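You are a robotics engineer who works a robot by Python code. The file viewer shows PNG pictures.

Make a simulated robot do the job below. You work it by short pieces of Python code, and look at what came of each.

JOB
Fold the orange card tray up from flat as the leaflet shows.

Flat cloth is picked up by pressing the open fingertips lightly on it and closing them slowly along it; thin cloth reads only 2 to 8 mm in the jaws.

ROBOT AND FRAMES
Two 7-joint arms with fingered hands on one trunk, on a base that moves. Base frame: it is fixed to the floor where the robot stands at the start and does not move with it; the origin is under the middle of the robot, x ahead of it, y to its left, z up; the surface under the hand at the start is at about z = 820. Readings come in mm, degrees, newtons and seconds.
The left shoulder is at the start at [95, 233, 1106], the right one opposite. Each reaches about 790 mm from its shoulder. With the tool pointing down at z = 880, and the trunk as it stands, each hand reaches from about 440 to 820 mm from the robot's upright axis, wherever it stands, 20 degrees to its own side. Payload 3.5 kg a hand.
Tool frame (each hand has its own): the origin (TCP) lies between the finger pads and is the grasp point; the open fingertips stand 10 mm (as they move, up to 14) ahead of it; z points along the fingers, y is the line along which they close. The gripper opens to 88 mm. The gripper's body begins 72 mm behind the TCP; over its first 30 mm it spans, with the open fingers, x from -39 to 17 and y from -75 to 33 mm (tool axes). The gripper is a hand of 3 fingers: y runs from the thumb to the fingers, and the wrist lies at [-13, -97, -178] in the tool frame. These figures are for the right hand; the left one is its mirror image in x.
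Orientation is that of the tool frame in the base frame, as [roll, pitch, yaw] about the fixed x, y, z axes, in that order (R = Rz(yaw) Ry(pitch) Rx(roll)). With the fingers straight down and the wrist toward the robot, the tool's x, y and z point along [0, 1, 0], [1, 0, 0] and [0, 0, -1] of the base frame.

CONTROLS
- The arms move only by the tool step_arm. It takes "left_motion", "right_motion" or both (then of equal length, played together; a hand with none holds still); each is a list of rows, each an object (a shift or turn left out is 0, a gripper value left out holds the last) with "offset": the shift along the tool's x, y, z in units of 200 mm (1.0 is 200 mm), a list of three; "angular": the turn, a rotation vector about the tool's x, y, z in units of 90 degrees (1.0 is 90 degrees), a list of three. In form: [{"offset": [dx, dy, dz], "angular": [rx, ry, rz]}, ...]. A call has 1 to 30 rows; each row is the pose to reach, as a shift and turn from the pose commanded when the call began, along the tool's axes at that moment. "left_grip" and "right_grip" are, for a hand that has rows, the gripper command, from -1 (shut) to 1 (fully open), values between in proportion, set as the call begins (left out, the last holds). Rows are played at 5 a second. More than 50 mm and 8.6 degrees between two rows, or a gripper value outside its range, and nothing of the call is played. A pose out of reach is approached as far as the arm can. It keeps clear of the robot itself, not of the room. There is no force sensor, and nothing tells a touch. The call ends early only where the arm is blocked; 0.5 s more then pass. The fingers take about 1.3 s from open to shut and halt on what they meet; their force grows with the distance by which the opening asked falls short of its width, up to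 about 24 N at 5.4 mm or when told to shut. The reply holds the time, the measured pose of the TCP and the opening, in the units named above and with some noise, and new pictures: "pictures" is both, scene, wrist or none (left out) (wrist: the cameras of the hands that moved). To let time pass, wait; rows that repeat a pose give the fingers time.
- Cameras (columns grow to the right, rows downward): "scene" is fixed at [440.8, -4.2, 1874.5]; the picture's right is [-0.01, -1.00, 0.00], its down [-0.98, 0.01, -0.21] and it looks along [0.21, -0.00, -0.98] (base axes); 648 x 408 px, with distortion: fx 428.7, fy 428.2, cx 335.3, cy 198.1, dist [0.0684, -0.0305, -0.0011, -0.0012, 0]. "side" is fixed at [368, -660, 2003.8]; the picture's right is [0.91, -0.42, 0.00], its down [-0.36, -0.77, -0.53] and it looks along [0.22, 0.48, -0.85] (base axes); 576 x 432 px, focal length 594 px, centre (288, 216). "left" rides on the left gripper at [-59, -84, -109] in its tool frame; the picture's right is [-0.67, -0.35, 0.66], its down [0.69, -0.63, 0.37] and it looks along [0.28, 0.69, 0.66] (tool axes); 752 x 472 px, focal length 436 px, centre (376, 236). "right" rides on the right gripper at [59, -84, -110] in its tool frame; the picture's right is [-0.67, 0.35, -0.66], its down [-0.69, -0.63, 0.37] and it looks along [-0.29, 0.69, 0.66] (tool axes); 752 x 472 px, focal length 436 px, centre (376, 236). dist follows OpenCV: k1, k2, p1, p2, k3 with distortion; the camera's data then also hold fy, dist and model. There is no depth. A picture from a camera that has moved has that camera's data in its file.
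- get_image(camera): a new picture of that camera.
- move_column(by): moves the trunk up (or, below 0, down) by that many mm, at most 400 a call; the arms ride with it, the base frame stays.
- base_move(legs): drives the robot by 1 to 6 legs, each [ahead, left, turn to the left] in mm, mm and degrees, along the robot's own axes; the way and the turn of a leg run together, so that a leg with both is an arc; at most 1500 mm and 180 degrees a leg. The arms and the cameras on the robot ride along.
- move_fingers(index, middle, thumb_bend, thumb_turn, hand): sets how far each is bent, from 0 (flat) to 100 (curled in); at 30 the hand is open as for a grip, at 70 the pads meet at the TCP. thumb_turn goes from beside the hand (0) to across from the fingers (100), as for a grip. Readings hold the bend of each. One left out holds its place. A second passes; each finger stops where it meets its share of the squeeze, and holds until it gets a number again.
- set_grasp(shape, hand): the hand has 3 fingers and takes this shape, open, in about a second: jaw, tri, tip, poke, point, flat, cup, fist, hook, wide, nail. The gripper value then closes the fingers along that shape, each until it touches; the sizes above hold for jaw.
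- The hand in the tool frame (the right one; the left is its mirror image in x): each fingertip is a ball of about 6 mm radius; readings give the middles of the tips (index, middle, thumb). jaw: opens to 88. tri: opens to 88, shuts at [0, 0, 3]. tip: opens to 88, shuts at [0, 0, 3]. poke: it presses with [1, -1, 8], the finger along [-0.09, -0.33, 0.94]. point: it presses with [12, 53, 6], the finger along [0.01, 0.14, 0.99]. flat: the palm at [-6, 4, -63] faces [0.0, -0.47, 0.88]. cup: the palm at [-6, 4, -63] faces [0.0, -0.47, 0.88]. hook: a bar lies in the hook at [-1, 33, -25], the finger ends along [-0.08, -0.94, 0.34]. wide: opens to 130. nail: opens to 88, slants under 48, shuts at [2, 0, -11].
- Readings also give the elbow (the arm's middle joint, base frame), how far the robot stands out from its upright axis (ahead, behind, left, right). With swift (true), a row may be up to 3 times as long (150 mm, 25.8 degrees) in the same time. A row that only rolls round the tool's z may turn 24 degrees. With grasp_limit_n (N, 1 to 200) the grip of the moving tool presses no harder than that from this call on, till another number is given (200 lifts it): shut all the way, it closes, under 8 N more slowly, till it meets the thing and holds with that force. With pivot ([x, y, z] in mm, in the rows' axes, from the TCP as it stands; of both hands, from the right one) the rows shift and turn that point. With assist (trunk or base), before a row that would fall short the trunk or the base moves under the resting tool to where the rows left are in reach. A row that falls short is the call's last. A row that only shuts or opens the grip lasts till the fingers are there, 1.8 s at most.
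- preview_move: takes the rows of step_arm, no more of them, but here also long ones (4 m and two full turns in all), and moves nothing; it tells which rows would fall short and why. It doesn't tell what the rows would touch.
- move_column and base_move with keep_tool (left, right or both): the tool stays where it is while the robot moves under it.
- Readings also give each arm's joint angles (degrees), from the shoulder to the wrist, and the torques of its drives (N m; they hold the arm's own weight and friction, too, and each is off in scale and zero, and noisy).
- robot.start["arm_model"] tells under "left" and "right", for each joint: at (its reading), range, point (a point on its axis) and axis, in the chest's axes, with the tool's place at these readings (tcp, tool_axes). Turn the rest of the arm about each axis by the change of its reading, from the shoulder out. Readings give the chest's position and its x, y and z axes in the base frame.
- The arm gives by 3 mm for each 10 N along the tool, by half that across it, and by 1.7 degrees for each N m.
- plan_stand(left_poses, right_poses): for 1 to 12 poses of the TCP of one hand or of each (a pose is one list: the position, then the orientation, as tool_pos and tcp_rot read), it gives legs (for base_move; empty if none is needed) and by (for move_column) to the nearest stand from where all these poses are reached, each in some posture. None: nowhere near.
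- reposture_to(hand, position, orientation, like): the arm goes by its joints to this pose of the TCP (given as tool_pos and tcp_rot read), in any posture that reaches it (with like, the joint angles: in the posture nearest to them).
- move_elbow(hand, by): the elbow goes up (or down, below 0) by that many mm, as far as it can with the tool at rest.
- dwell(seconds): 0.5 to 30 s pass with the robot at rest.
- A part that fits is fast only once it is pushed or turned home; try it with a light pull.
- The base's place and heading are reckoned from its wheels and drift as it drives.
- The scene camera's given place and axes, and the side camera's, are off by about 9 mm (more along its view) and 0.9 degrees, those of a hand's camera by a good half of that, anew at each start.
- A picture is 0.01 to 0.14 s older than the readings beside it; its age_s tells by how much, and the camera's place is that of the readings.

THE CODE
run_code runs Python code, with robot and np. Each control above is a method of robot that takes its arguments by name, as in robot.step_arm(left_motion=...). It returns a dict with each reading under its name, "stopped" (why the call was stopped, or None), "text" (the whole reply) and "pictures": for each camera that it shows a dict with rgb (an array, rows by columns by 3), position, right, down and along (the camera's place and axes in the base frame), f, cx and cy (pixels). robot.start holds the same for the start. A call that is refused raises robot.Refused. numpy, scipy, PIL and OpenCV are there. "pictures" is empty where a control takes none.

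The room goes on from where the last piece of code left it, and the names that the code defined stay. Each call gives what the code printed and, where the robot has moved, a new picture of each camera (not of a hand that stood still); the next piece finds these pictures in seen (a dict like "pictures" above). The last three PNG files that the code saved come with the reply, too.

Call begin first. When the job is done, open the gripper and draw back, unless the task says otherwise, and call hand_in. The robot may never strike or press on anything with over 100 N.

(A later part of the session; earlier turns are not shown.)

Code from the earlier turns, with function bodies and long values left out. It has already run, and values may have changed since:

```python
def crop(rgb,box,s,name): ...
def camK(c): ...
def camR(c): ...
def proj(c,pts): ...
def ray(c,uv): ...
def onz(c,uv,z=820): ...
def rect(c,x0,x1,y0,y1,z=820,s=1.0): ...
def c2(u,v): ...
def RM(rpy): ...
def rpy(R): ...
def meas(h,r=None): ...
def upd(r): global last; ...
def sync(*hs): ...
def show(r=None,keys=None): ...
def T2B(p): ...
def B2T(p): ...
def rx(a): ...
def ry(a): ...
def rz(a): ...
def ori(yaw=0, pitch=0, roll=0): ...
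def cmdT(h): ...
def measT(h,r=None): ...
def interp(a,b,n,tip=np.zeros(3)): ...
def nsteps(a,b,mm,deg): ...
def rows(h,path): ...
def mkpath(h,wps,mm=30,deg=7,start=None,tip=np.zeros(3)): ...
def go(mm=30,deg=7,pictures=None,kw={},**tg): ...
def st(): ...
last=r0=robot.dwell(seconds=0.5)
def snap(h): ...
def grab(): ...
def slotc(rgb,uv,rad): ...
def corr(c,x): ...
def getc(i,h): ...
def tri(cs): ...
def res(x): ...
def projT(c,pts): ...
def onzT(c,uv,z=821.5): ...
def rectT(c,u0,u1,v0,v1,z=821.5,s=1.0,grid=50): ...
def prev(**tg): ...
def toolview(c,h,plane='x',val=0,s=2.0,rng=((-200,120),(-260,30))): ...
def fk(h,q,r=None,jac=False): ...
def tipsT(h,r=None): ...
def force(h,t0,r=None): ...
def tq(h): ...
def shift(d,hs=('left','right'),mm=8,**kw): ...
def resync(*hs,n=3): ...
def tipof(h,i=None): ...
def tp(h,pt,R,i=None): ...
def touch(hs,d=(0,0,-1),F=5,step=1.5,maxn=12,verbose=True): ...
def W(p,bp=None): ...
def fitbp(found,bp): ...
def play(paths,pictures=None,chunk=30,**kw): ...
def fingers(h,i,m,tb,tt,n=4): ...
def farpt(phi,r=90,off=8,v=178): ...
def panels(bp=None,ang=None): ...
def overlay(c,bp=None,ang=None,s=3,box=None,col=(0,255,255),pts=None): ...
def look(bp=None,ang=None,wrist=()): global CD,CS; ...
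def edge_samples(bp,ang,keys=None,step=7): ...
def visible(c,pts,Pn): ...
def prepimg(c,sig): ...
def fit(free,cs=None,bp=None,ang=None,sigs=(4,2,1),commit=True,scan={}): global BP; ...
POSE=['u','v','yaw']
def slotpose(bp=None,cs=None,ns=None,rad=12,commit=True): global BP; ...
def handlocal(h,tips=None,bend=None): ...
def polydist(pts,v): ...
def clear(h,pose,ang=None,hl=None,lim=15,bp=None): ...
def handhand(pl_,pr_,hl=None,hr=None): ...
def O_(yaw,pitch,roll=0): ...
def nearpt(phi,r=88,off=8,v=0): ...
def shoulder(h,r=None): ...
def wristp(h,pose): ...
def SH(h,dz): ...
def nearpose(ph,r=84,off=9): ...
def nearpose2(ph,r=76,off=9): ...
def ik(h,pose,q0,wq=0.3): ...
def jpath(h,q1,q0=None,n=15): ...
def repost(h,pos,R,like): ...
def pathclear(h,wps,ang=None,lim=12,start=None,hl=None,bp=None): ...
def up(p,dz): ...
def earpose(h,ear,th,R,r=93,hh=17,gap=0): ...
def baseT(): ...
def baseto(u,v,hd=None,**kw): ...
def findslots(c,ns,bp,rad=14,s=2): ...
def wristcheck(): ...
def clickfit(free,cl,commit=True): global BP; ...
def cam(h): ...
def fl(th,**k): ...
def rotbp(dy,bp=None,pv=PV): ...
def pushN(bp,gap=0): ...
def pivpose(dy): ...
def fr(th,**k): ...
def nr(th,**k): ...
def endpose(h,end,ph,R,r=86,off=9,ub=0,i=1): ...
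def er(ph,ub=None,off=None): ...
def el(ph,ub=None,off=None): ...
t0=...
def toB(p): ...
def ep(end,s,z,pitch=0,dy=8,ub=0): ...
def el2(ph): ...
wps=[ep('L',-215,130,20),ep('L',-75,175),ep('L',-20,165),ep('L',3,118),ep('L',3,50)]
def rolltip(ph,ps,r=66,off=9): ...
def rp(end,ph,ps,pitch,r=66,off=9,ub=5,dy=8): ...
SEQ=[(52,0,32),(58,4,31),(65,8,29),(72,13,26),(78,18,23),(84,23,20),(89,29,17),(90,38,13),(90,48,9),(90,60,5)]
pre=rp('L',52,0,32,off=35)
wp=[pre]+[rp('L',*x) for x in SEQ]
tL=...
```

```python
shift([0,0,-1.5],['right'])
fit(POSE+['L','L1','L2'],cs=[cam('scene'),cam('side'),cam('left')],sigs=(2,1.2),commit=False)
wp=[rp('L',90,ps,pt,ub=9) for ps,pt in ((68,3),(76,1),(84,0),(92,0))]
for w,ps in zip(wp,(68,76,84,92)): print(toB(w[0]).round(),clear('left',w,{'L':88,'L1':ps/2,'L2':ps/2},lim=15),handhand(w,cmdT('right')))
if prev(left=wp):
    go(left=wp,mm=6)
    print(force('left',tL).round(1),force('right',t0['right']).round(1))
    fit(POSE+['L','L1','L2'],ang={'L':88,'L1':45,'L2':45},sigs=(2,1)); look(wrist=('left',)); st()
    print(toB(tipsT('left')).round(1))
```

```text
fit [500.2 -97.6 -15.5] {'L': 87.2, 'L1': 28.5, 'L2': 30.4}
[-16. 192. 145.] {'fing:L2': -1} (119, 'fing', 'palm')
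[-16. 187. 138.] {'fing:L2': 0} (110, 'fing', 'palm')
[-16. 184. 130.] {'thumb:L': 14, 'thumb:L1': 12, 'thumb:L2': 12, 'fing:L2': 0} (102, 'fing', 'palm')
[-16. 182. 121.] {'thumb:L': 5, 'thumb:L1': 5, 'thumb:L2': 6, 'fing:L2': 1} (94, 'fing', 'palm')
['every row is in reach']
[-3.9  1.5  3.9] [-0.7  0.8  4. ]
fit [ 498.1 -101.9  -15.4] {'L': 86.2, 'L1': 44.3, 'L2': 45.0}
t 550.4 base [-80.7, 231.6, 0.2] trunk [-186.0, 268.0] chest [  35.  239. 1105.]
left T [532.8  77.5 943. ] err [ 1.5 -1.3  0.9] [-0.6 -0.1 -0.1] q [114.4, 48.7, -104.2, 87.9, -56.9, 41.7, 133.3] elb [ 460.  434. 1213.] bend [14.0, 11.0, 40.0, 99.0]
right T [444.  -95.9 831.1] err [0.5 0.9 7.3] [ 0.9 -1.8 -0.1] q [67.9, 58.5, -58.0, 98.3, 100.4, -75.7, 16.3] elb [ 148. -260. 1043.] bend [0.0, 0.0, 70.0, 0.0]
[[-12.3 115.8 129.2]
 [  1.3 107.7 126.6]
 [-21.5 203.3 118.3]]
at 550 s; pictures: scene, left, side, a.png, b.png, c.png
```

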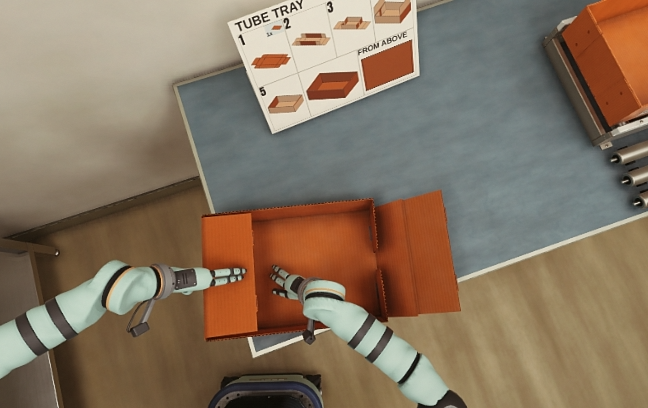

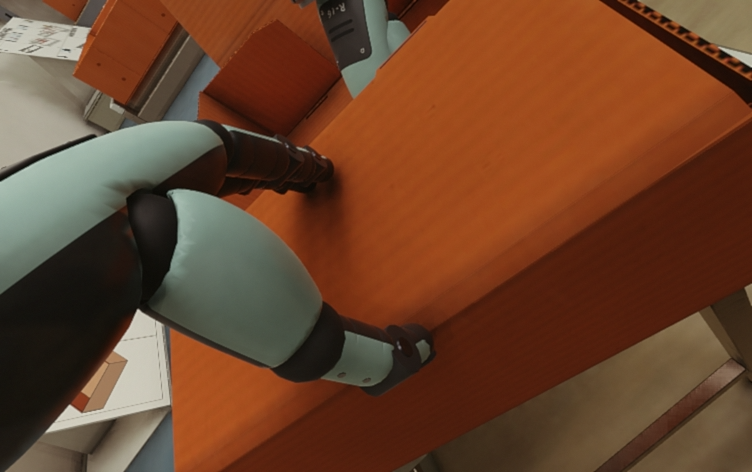

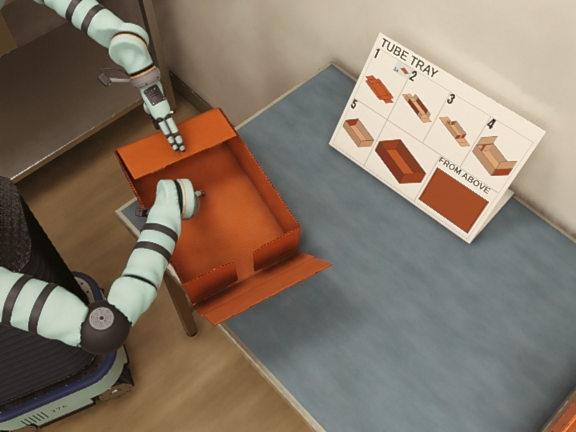

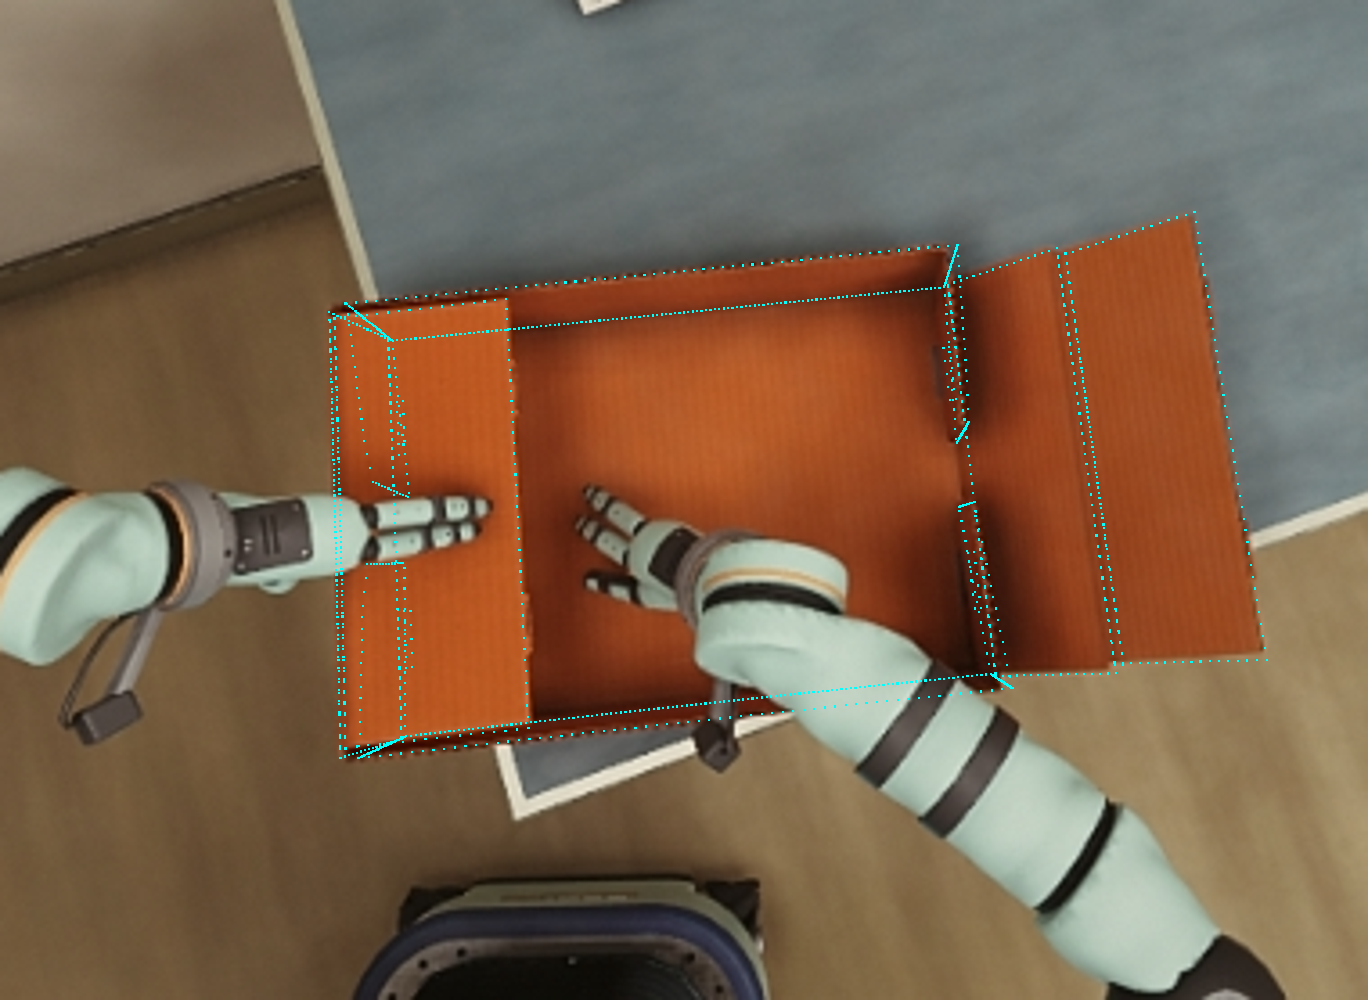

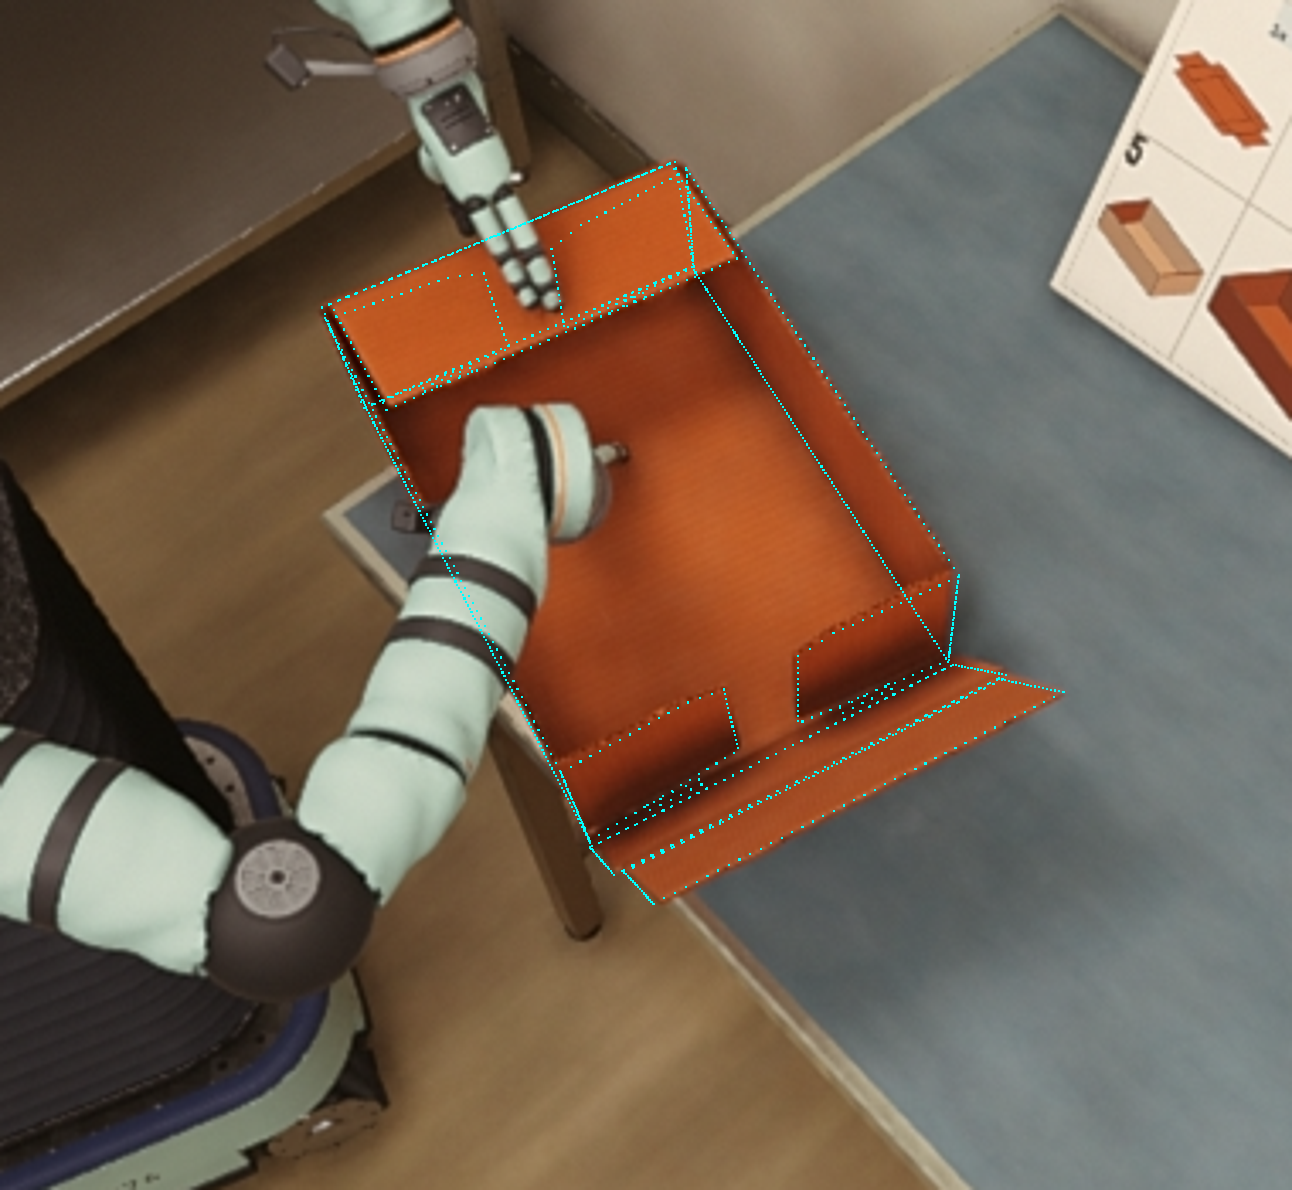

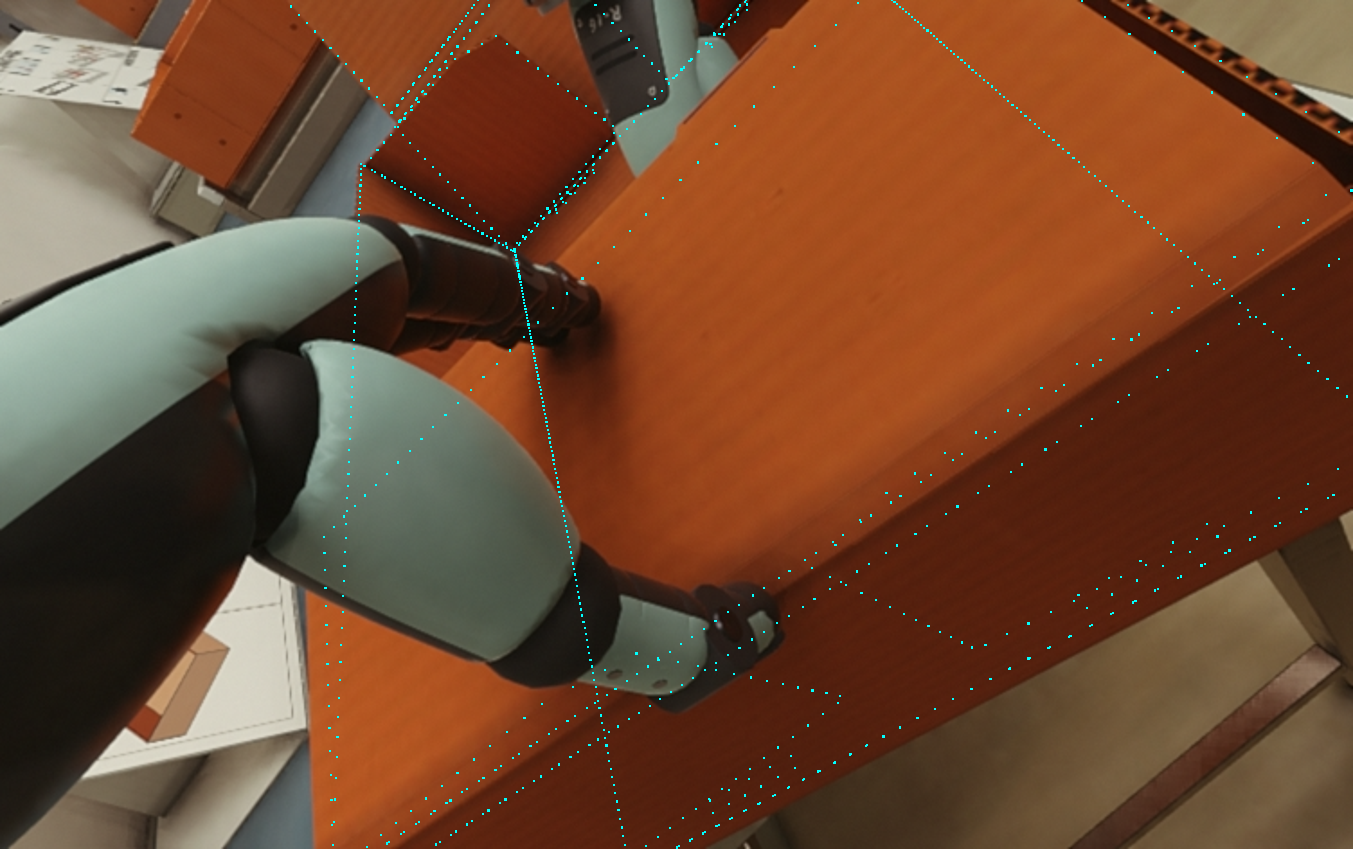

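```python
def mf(h,**k):
    upd(robot.move_fingers(hand=h,**k)); print(h,k,last[h+'_bend'],np.round(last[h+'_fingertips']).tolist(),'B',toB(tipsT(h)).round().tolist())
mf('left',thumb_bend=42)
w=ep('L',7,98,0,ub=-12)
if prev(left=[w,ep('L',4,50,0,ub=-12)]):
    go(left=w,mm=5)
    print(toB(tipsT('left')).round(1))
    mf('left',thumb_bend=58)
    fit(POSE+['L','L1','L2'],ang={'L':87,'L1':55,'L2':50},sigs=(2,1)); look(wrist=('left',)); st()
```

```text
left {'thumb_bend': 42} [14.0, 11.0, 33.0, 100.0] [[-7.0, 66.0, -7.0], [5.0, 76.0, -4.0], [-5.0, -41.0, 2.0]] B [[-12.0, 116.0, 129.0], [1.0, 108.0, 127.0], [-25.0, 222.0, 119.0]]
['every row is in reach']
[[ -9.4 119.4 106.1]
 [  4.2 111.3 103.3]
 [-20.7 229.7  97.5]]
left {'thumb_bend': 58} [14.0, 11.0, 33.0, 100.0] [[-7.0, 66.0, -7.0], [5.0, 75.0, -4.0], [-2.0, -35.0, 4.0]] B [[-9.0, 119.0, 105.0], [4.0, 112.0, 102.0], [-18.0, 219.0, 94.0]]
fit [ 498.1 -101.7  -15.4] {'L': 86.1, 'L1': 54.6, 'L2': 49.1}
t 554.0 base [-80.6, 231.7, 0.2] trunk [-186.0, 268.0] chest [  35.  239. 1105.]
left T [536.5  79.8 919.4] err [ 0.5 -0.8 -0.1] [-0.1  0.1  0. ] q [111.8, 47.5, -104.4, 86.4, -56.9, 40.8, 131.7] elb [ 459.  428. 1198.] bend [14.0, 11.0, 33.0, 100.0]
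right T [444.2 -95.6 831.3] err [0.7 1.1 7.5] [ 1.1 -2.  -0.1] q [67.9, 58.5, -58.0, 98.3, 100.4, -75.6, 16.3] elb [ 148. -260. 1043.] bend [0.0, 0.0, 70.0, 0.0]
at 554 s; pictures: scene, left, side, a.png, b.png, c.png
```

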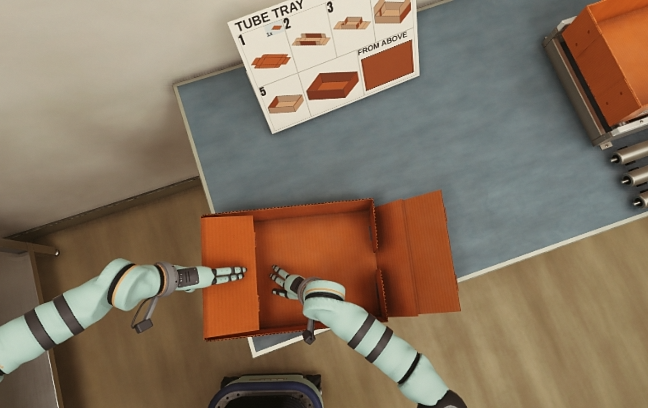

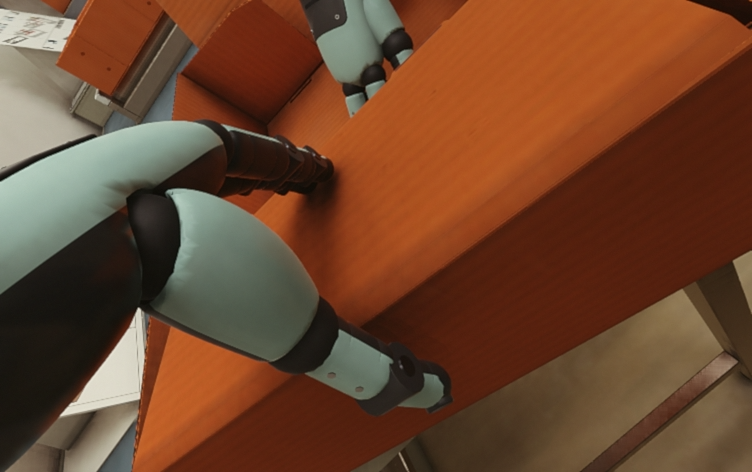

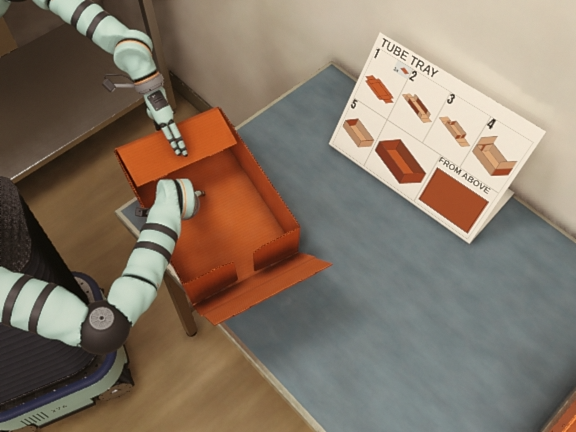

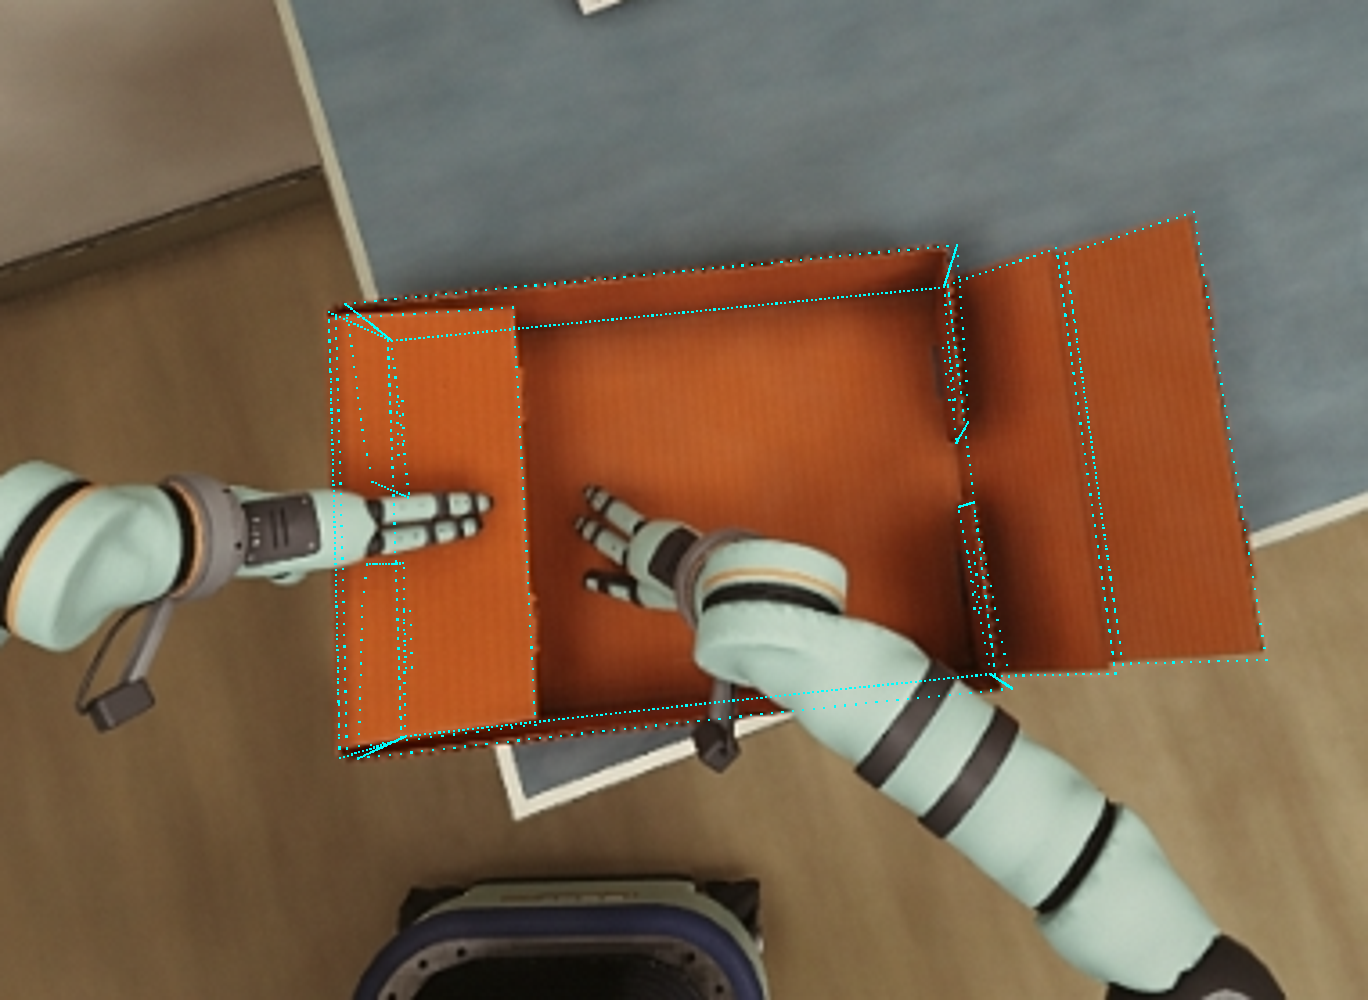

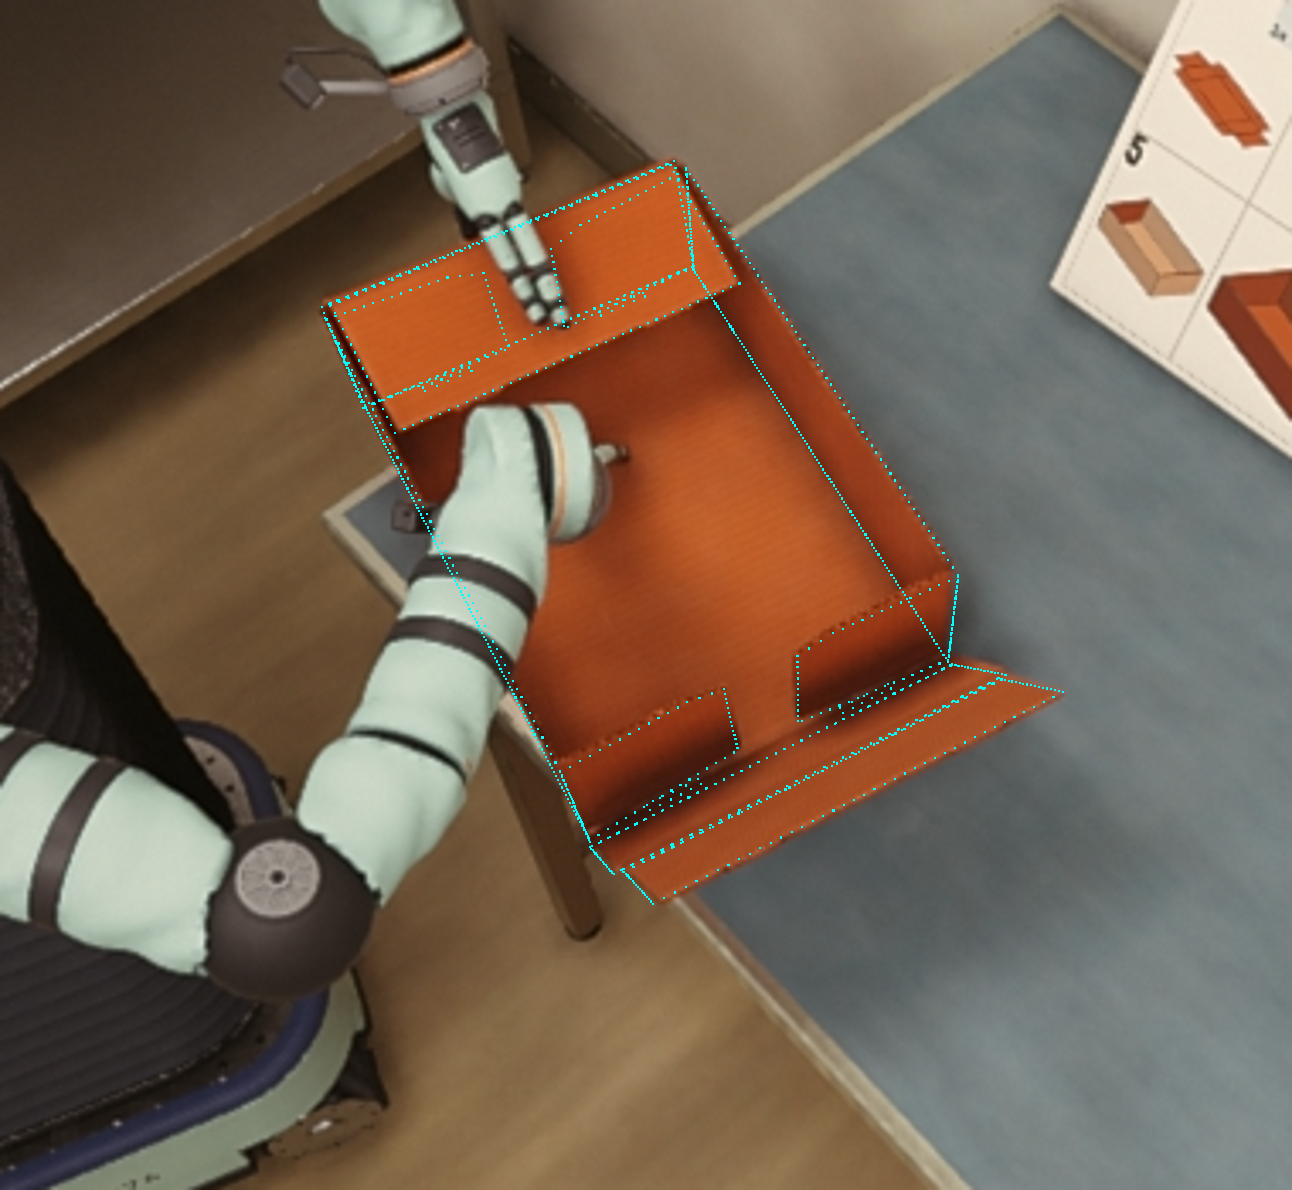

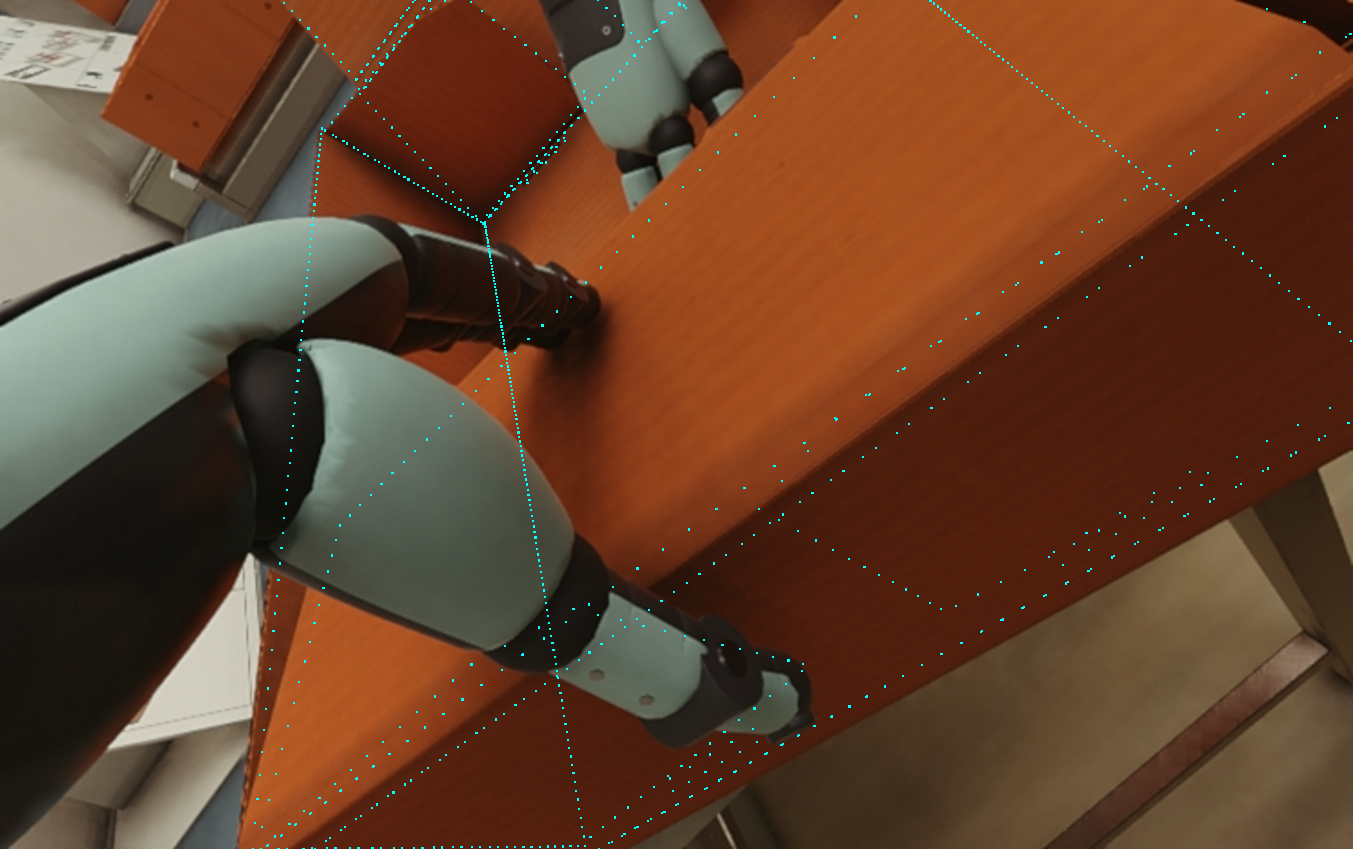

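```python
mf('left',thumb_bend=58)
mf('left',thumb_bend=58,thumb_turn=97)
upd(robot.dwell(seconds=1)); print(last['left_bend'],last['left_fingertips'])
```

```text
left {'thumb_bend': 58} [14.0, 12.0, 33.0, 100.0] [[-7.0, 66.0, -7.0], [6.0, 74.0, -2.0], [-2.0, -35.0, 4.0]] B [[-9.0, 118.0, 105.0], [5.0, 112.0, 100.0], [-18.0, 219.0, 94.0]]
left {'thumb_bend': 58, 'thumb_turn': 97} [14.0, 16.0, 33.0, 99.0] [[-7.0, 66.0, -7.0], [10.0, 67.0, 3.0], [-2.0, -33.0, 4.0]] B [[-9.0, 119.0, 105.0], [8.0, 120.0, 95.0], [-18.0, 218.0, 94.0]]
[14.0, 16.0, 37.0, 98.0] [[-7.2, 66.1, -7.0], [10.1, 66.8, 3.2], [-2.6, -26.9, 3.8]]
at 558 s; pictures: scene, left, side
```

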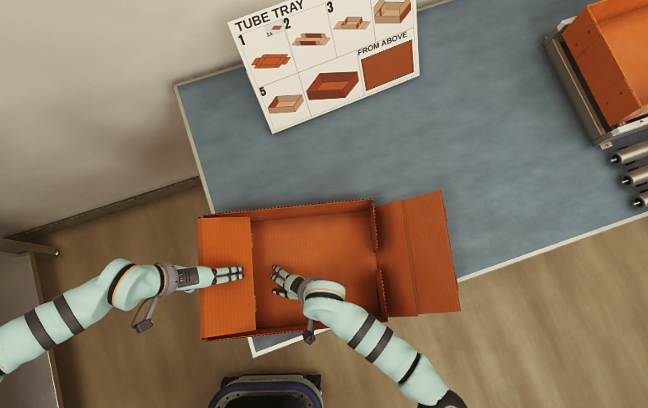

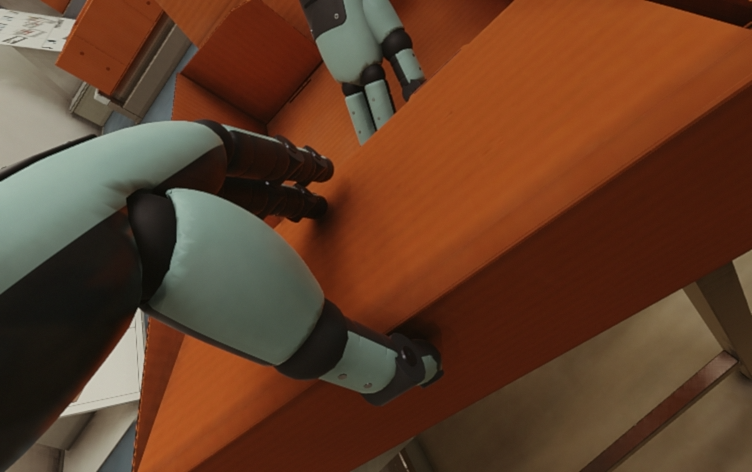

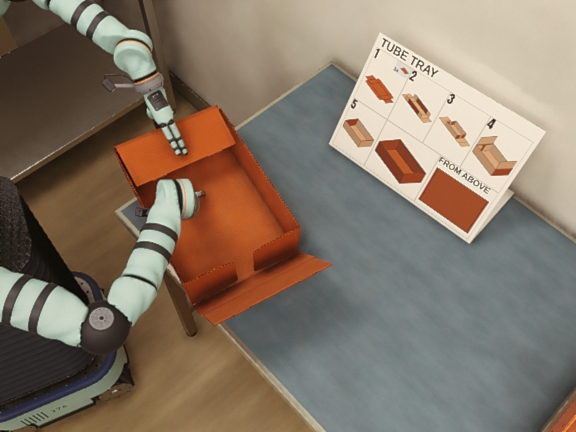

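```python
mf('left',thumb_bend=65)
go(left=ep('L',8,82,0,ub=-12),mm=4); print(last['left_bend'],toB(tipsT('left')).round().tolist())
mf('left',index=27,middle=27)
upd(robot.dwell(seconds=0.7)); print(last['left_bend'],toB(tipsT('left')).round().tolist())
go(left=ep('L',8,66,0,ub=-12),mm=4); print(last['left_bend'],toB(tipsT('left')).round().tolist())
fit(POSE+['L','L1','L2'],ang={'L':87,'L1':70,'L2':62},sigs=(2.5,1.5,1)); look(wrist=('left','right')); st()
```

```text
left {'thumb_bend': 65} [14.0, 15.0, 68.0, 100.0] [[-7.0, 66.0, -7.0], [10.0, 68.0, 2.0], [-1.0, -5.0, -0.0]] B [[-8.0, 119.0, 103.0], [10.0, 120.0, 94.0], [-12.0, 191.0, 96.0]]
[14.0, 17.0, 65.0, 98.0] [[-7.0, 118.0, 92.0], [11.0, 120.0, 82.0], [-14.0, 197.0, 81.0]]
left {'index': 27, 'middle': 27} [25.0, 12.0, 65.0, 98.0] [[-4.0, 56.0, 0.0], [9.0, 73.0, -2.0], [-3.0, -13.0, 3.0]] B [[-6.0, 128.0, 84.0], [10.0, 112.0, 87.0], [-15.0, 196.0, 81.0]]
[25.0, 12.0, 65.0, 98.0] [[-6.0, 128.0, 84.0], [10.0, 112.0, 87.0], [-15.0, 196.0, 81.0]]
[26.0, 12.0, 65.0, 98.0] [[-8.0, 132.0, 67.0], [9.0, 113.0, 69.0], [-15.0, 197.0, 63.0]]
fit [ 502.6 -102.9  -15.5] {'L': 90.2, 'L1': 65.3, 'L2': 63.1}
t 564.0 base [-80.6, 231.7, 0.2] trunk [-186.0, 268.0] chest [  36.  239. 1104.]
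left T [537.3  79.3 887.9] err [ 1.5 -0.6  0.4] [-0.4  0.1  0. ] q [108.5, 46.0, -105.0, 85.4, -57.3, 37.6, 131.5] elb [ 467.  428. 1178.] bend [26.0, 12.0, 65.0, 98.0]
right T [446.7 -95.5 831.7] err [3.2 1.3 7.9] [ 1.2 -2.3 -0.1] q [67.8, 58.5, -57.8, 98.4, 100.3, -75.4, 16.1] elb [ 149. -262. 1042.] bend [0.0, 0.0, 70.0, 0.0]
at 564 s; pictures: scene, left, side, a.png, b.png, c.png
```

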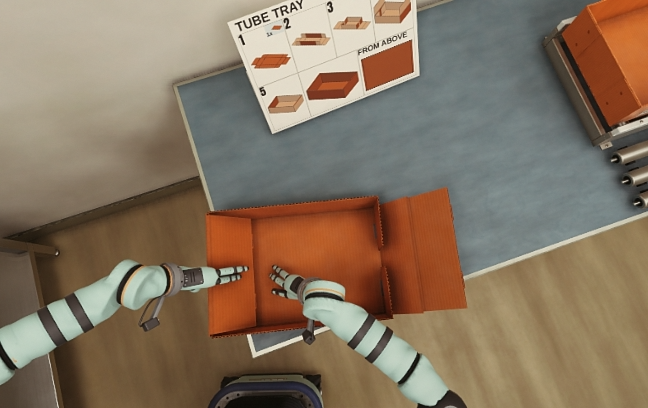

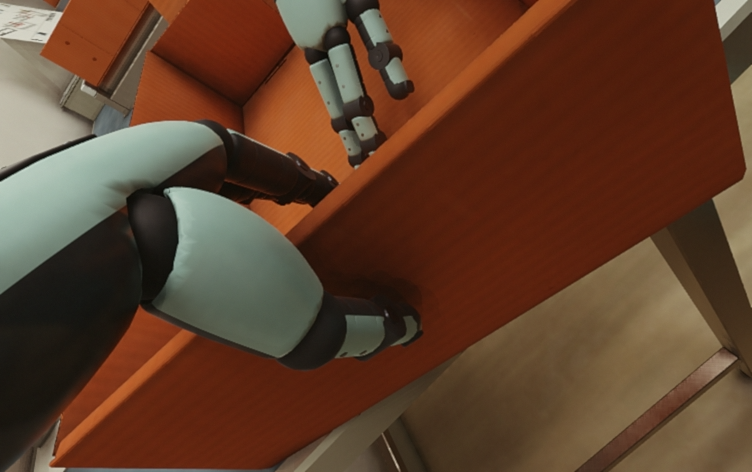

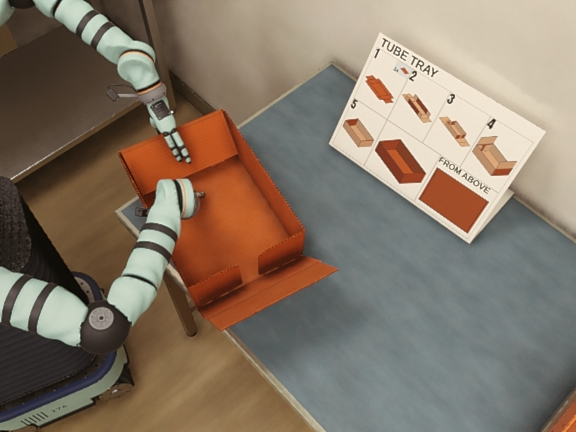

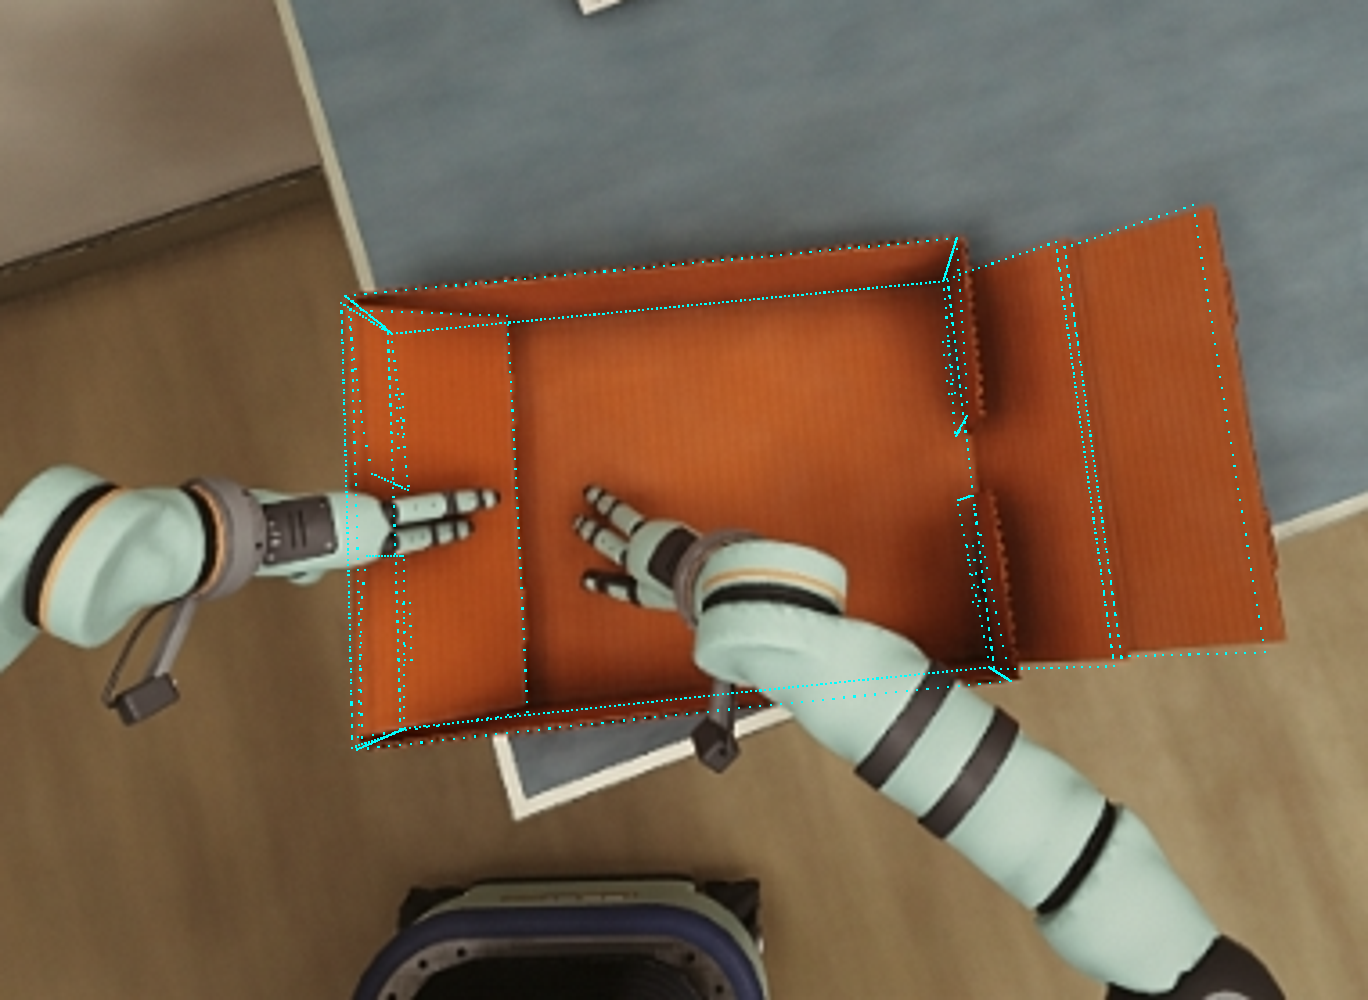

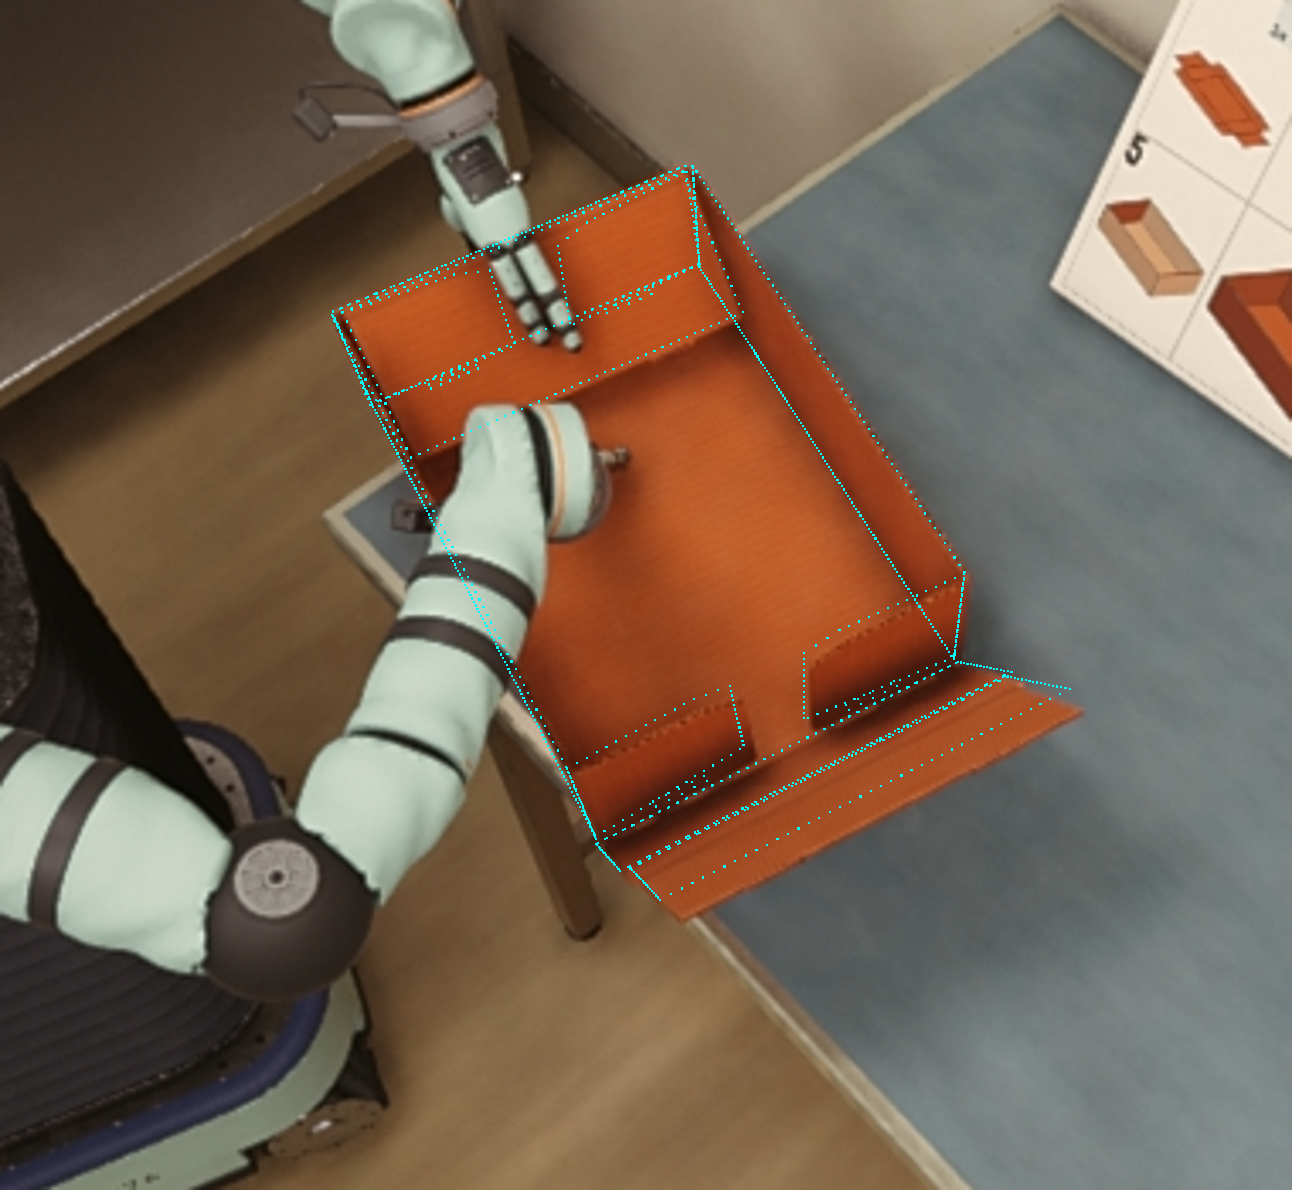

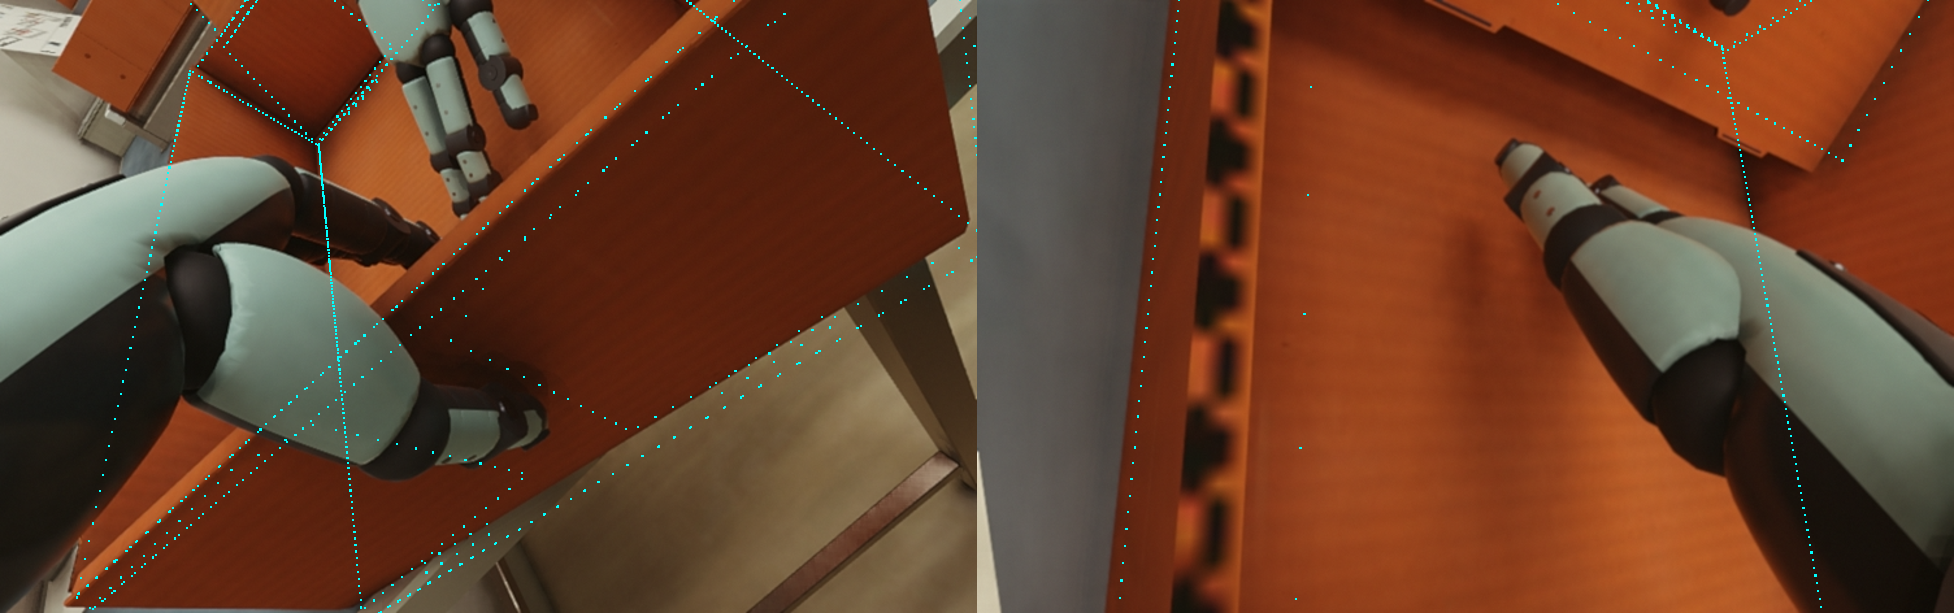

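```python
BP=np.array([503,-111,-14.9])
fit(POSE+['L','L1','L2','R','FR','NR'],ang={'L':89,'L1':68,'L2':64},sigs=(2,1.5,1)); look(wrist=('left','right'))
print(toB(tipsT('left')).round(1),toB(measT('left')[0]).round(1),toB(tipsT('right')).round(1))
```

```text
fit [ 501.3 -106.7  -15.6] {'L': 87.9, 'L1': 65.7, 'L2': 64.7, 'R': 58.8, 'FR': 89.5, 'NR': 87.3}
[[-12.8 135.5  67.1]
 [  4.  117.4  69.2]
 [-20.5 201.3  63.1]] [-15.4 188.8  66.4] [[-12.   68.2  12.7]
 [  7.9  59.6   6.3]
 [-49.2  60.   39.1]]
at 564 s; pictures: a.png, b.png, c.png
```

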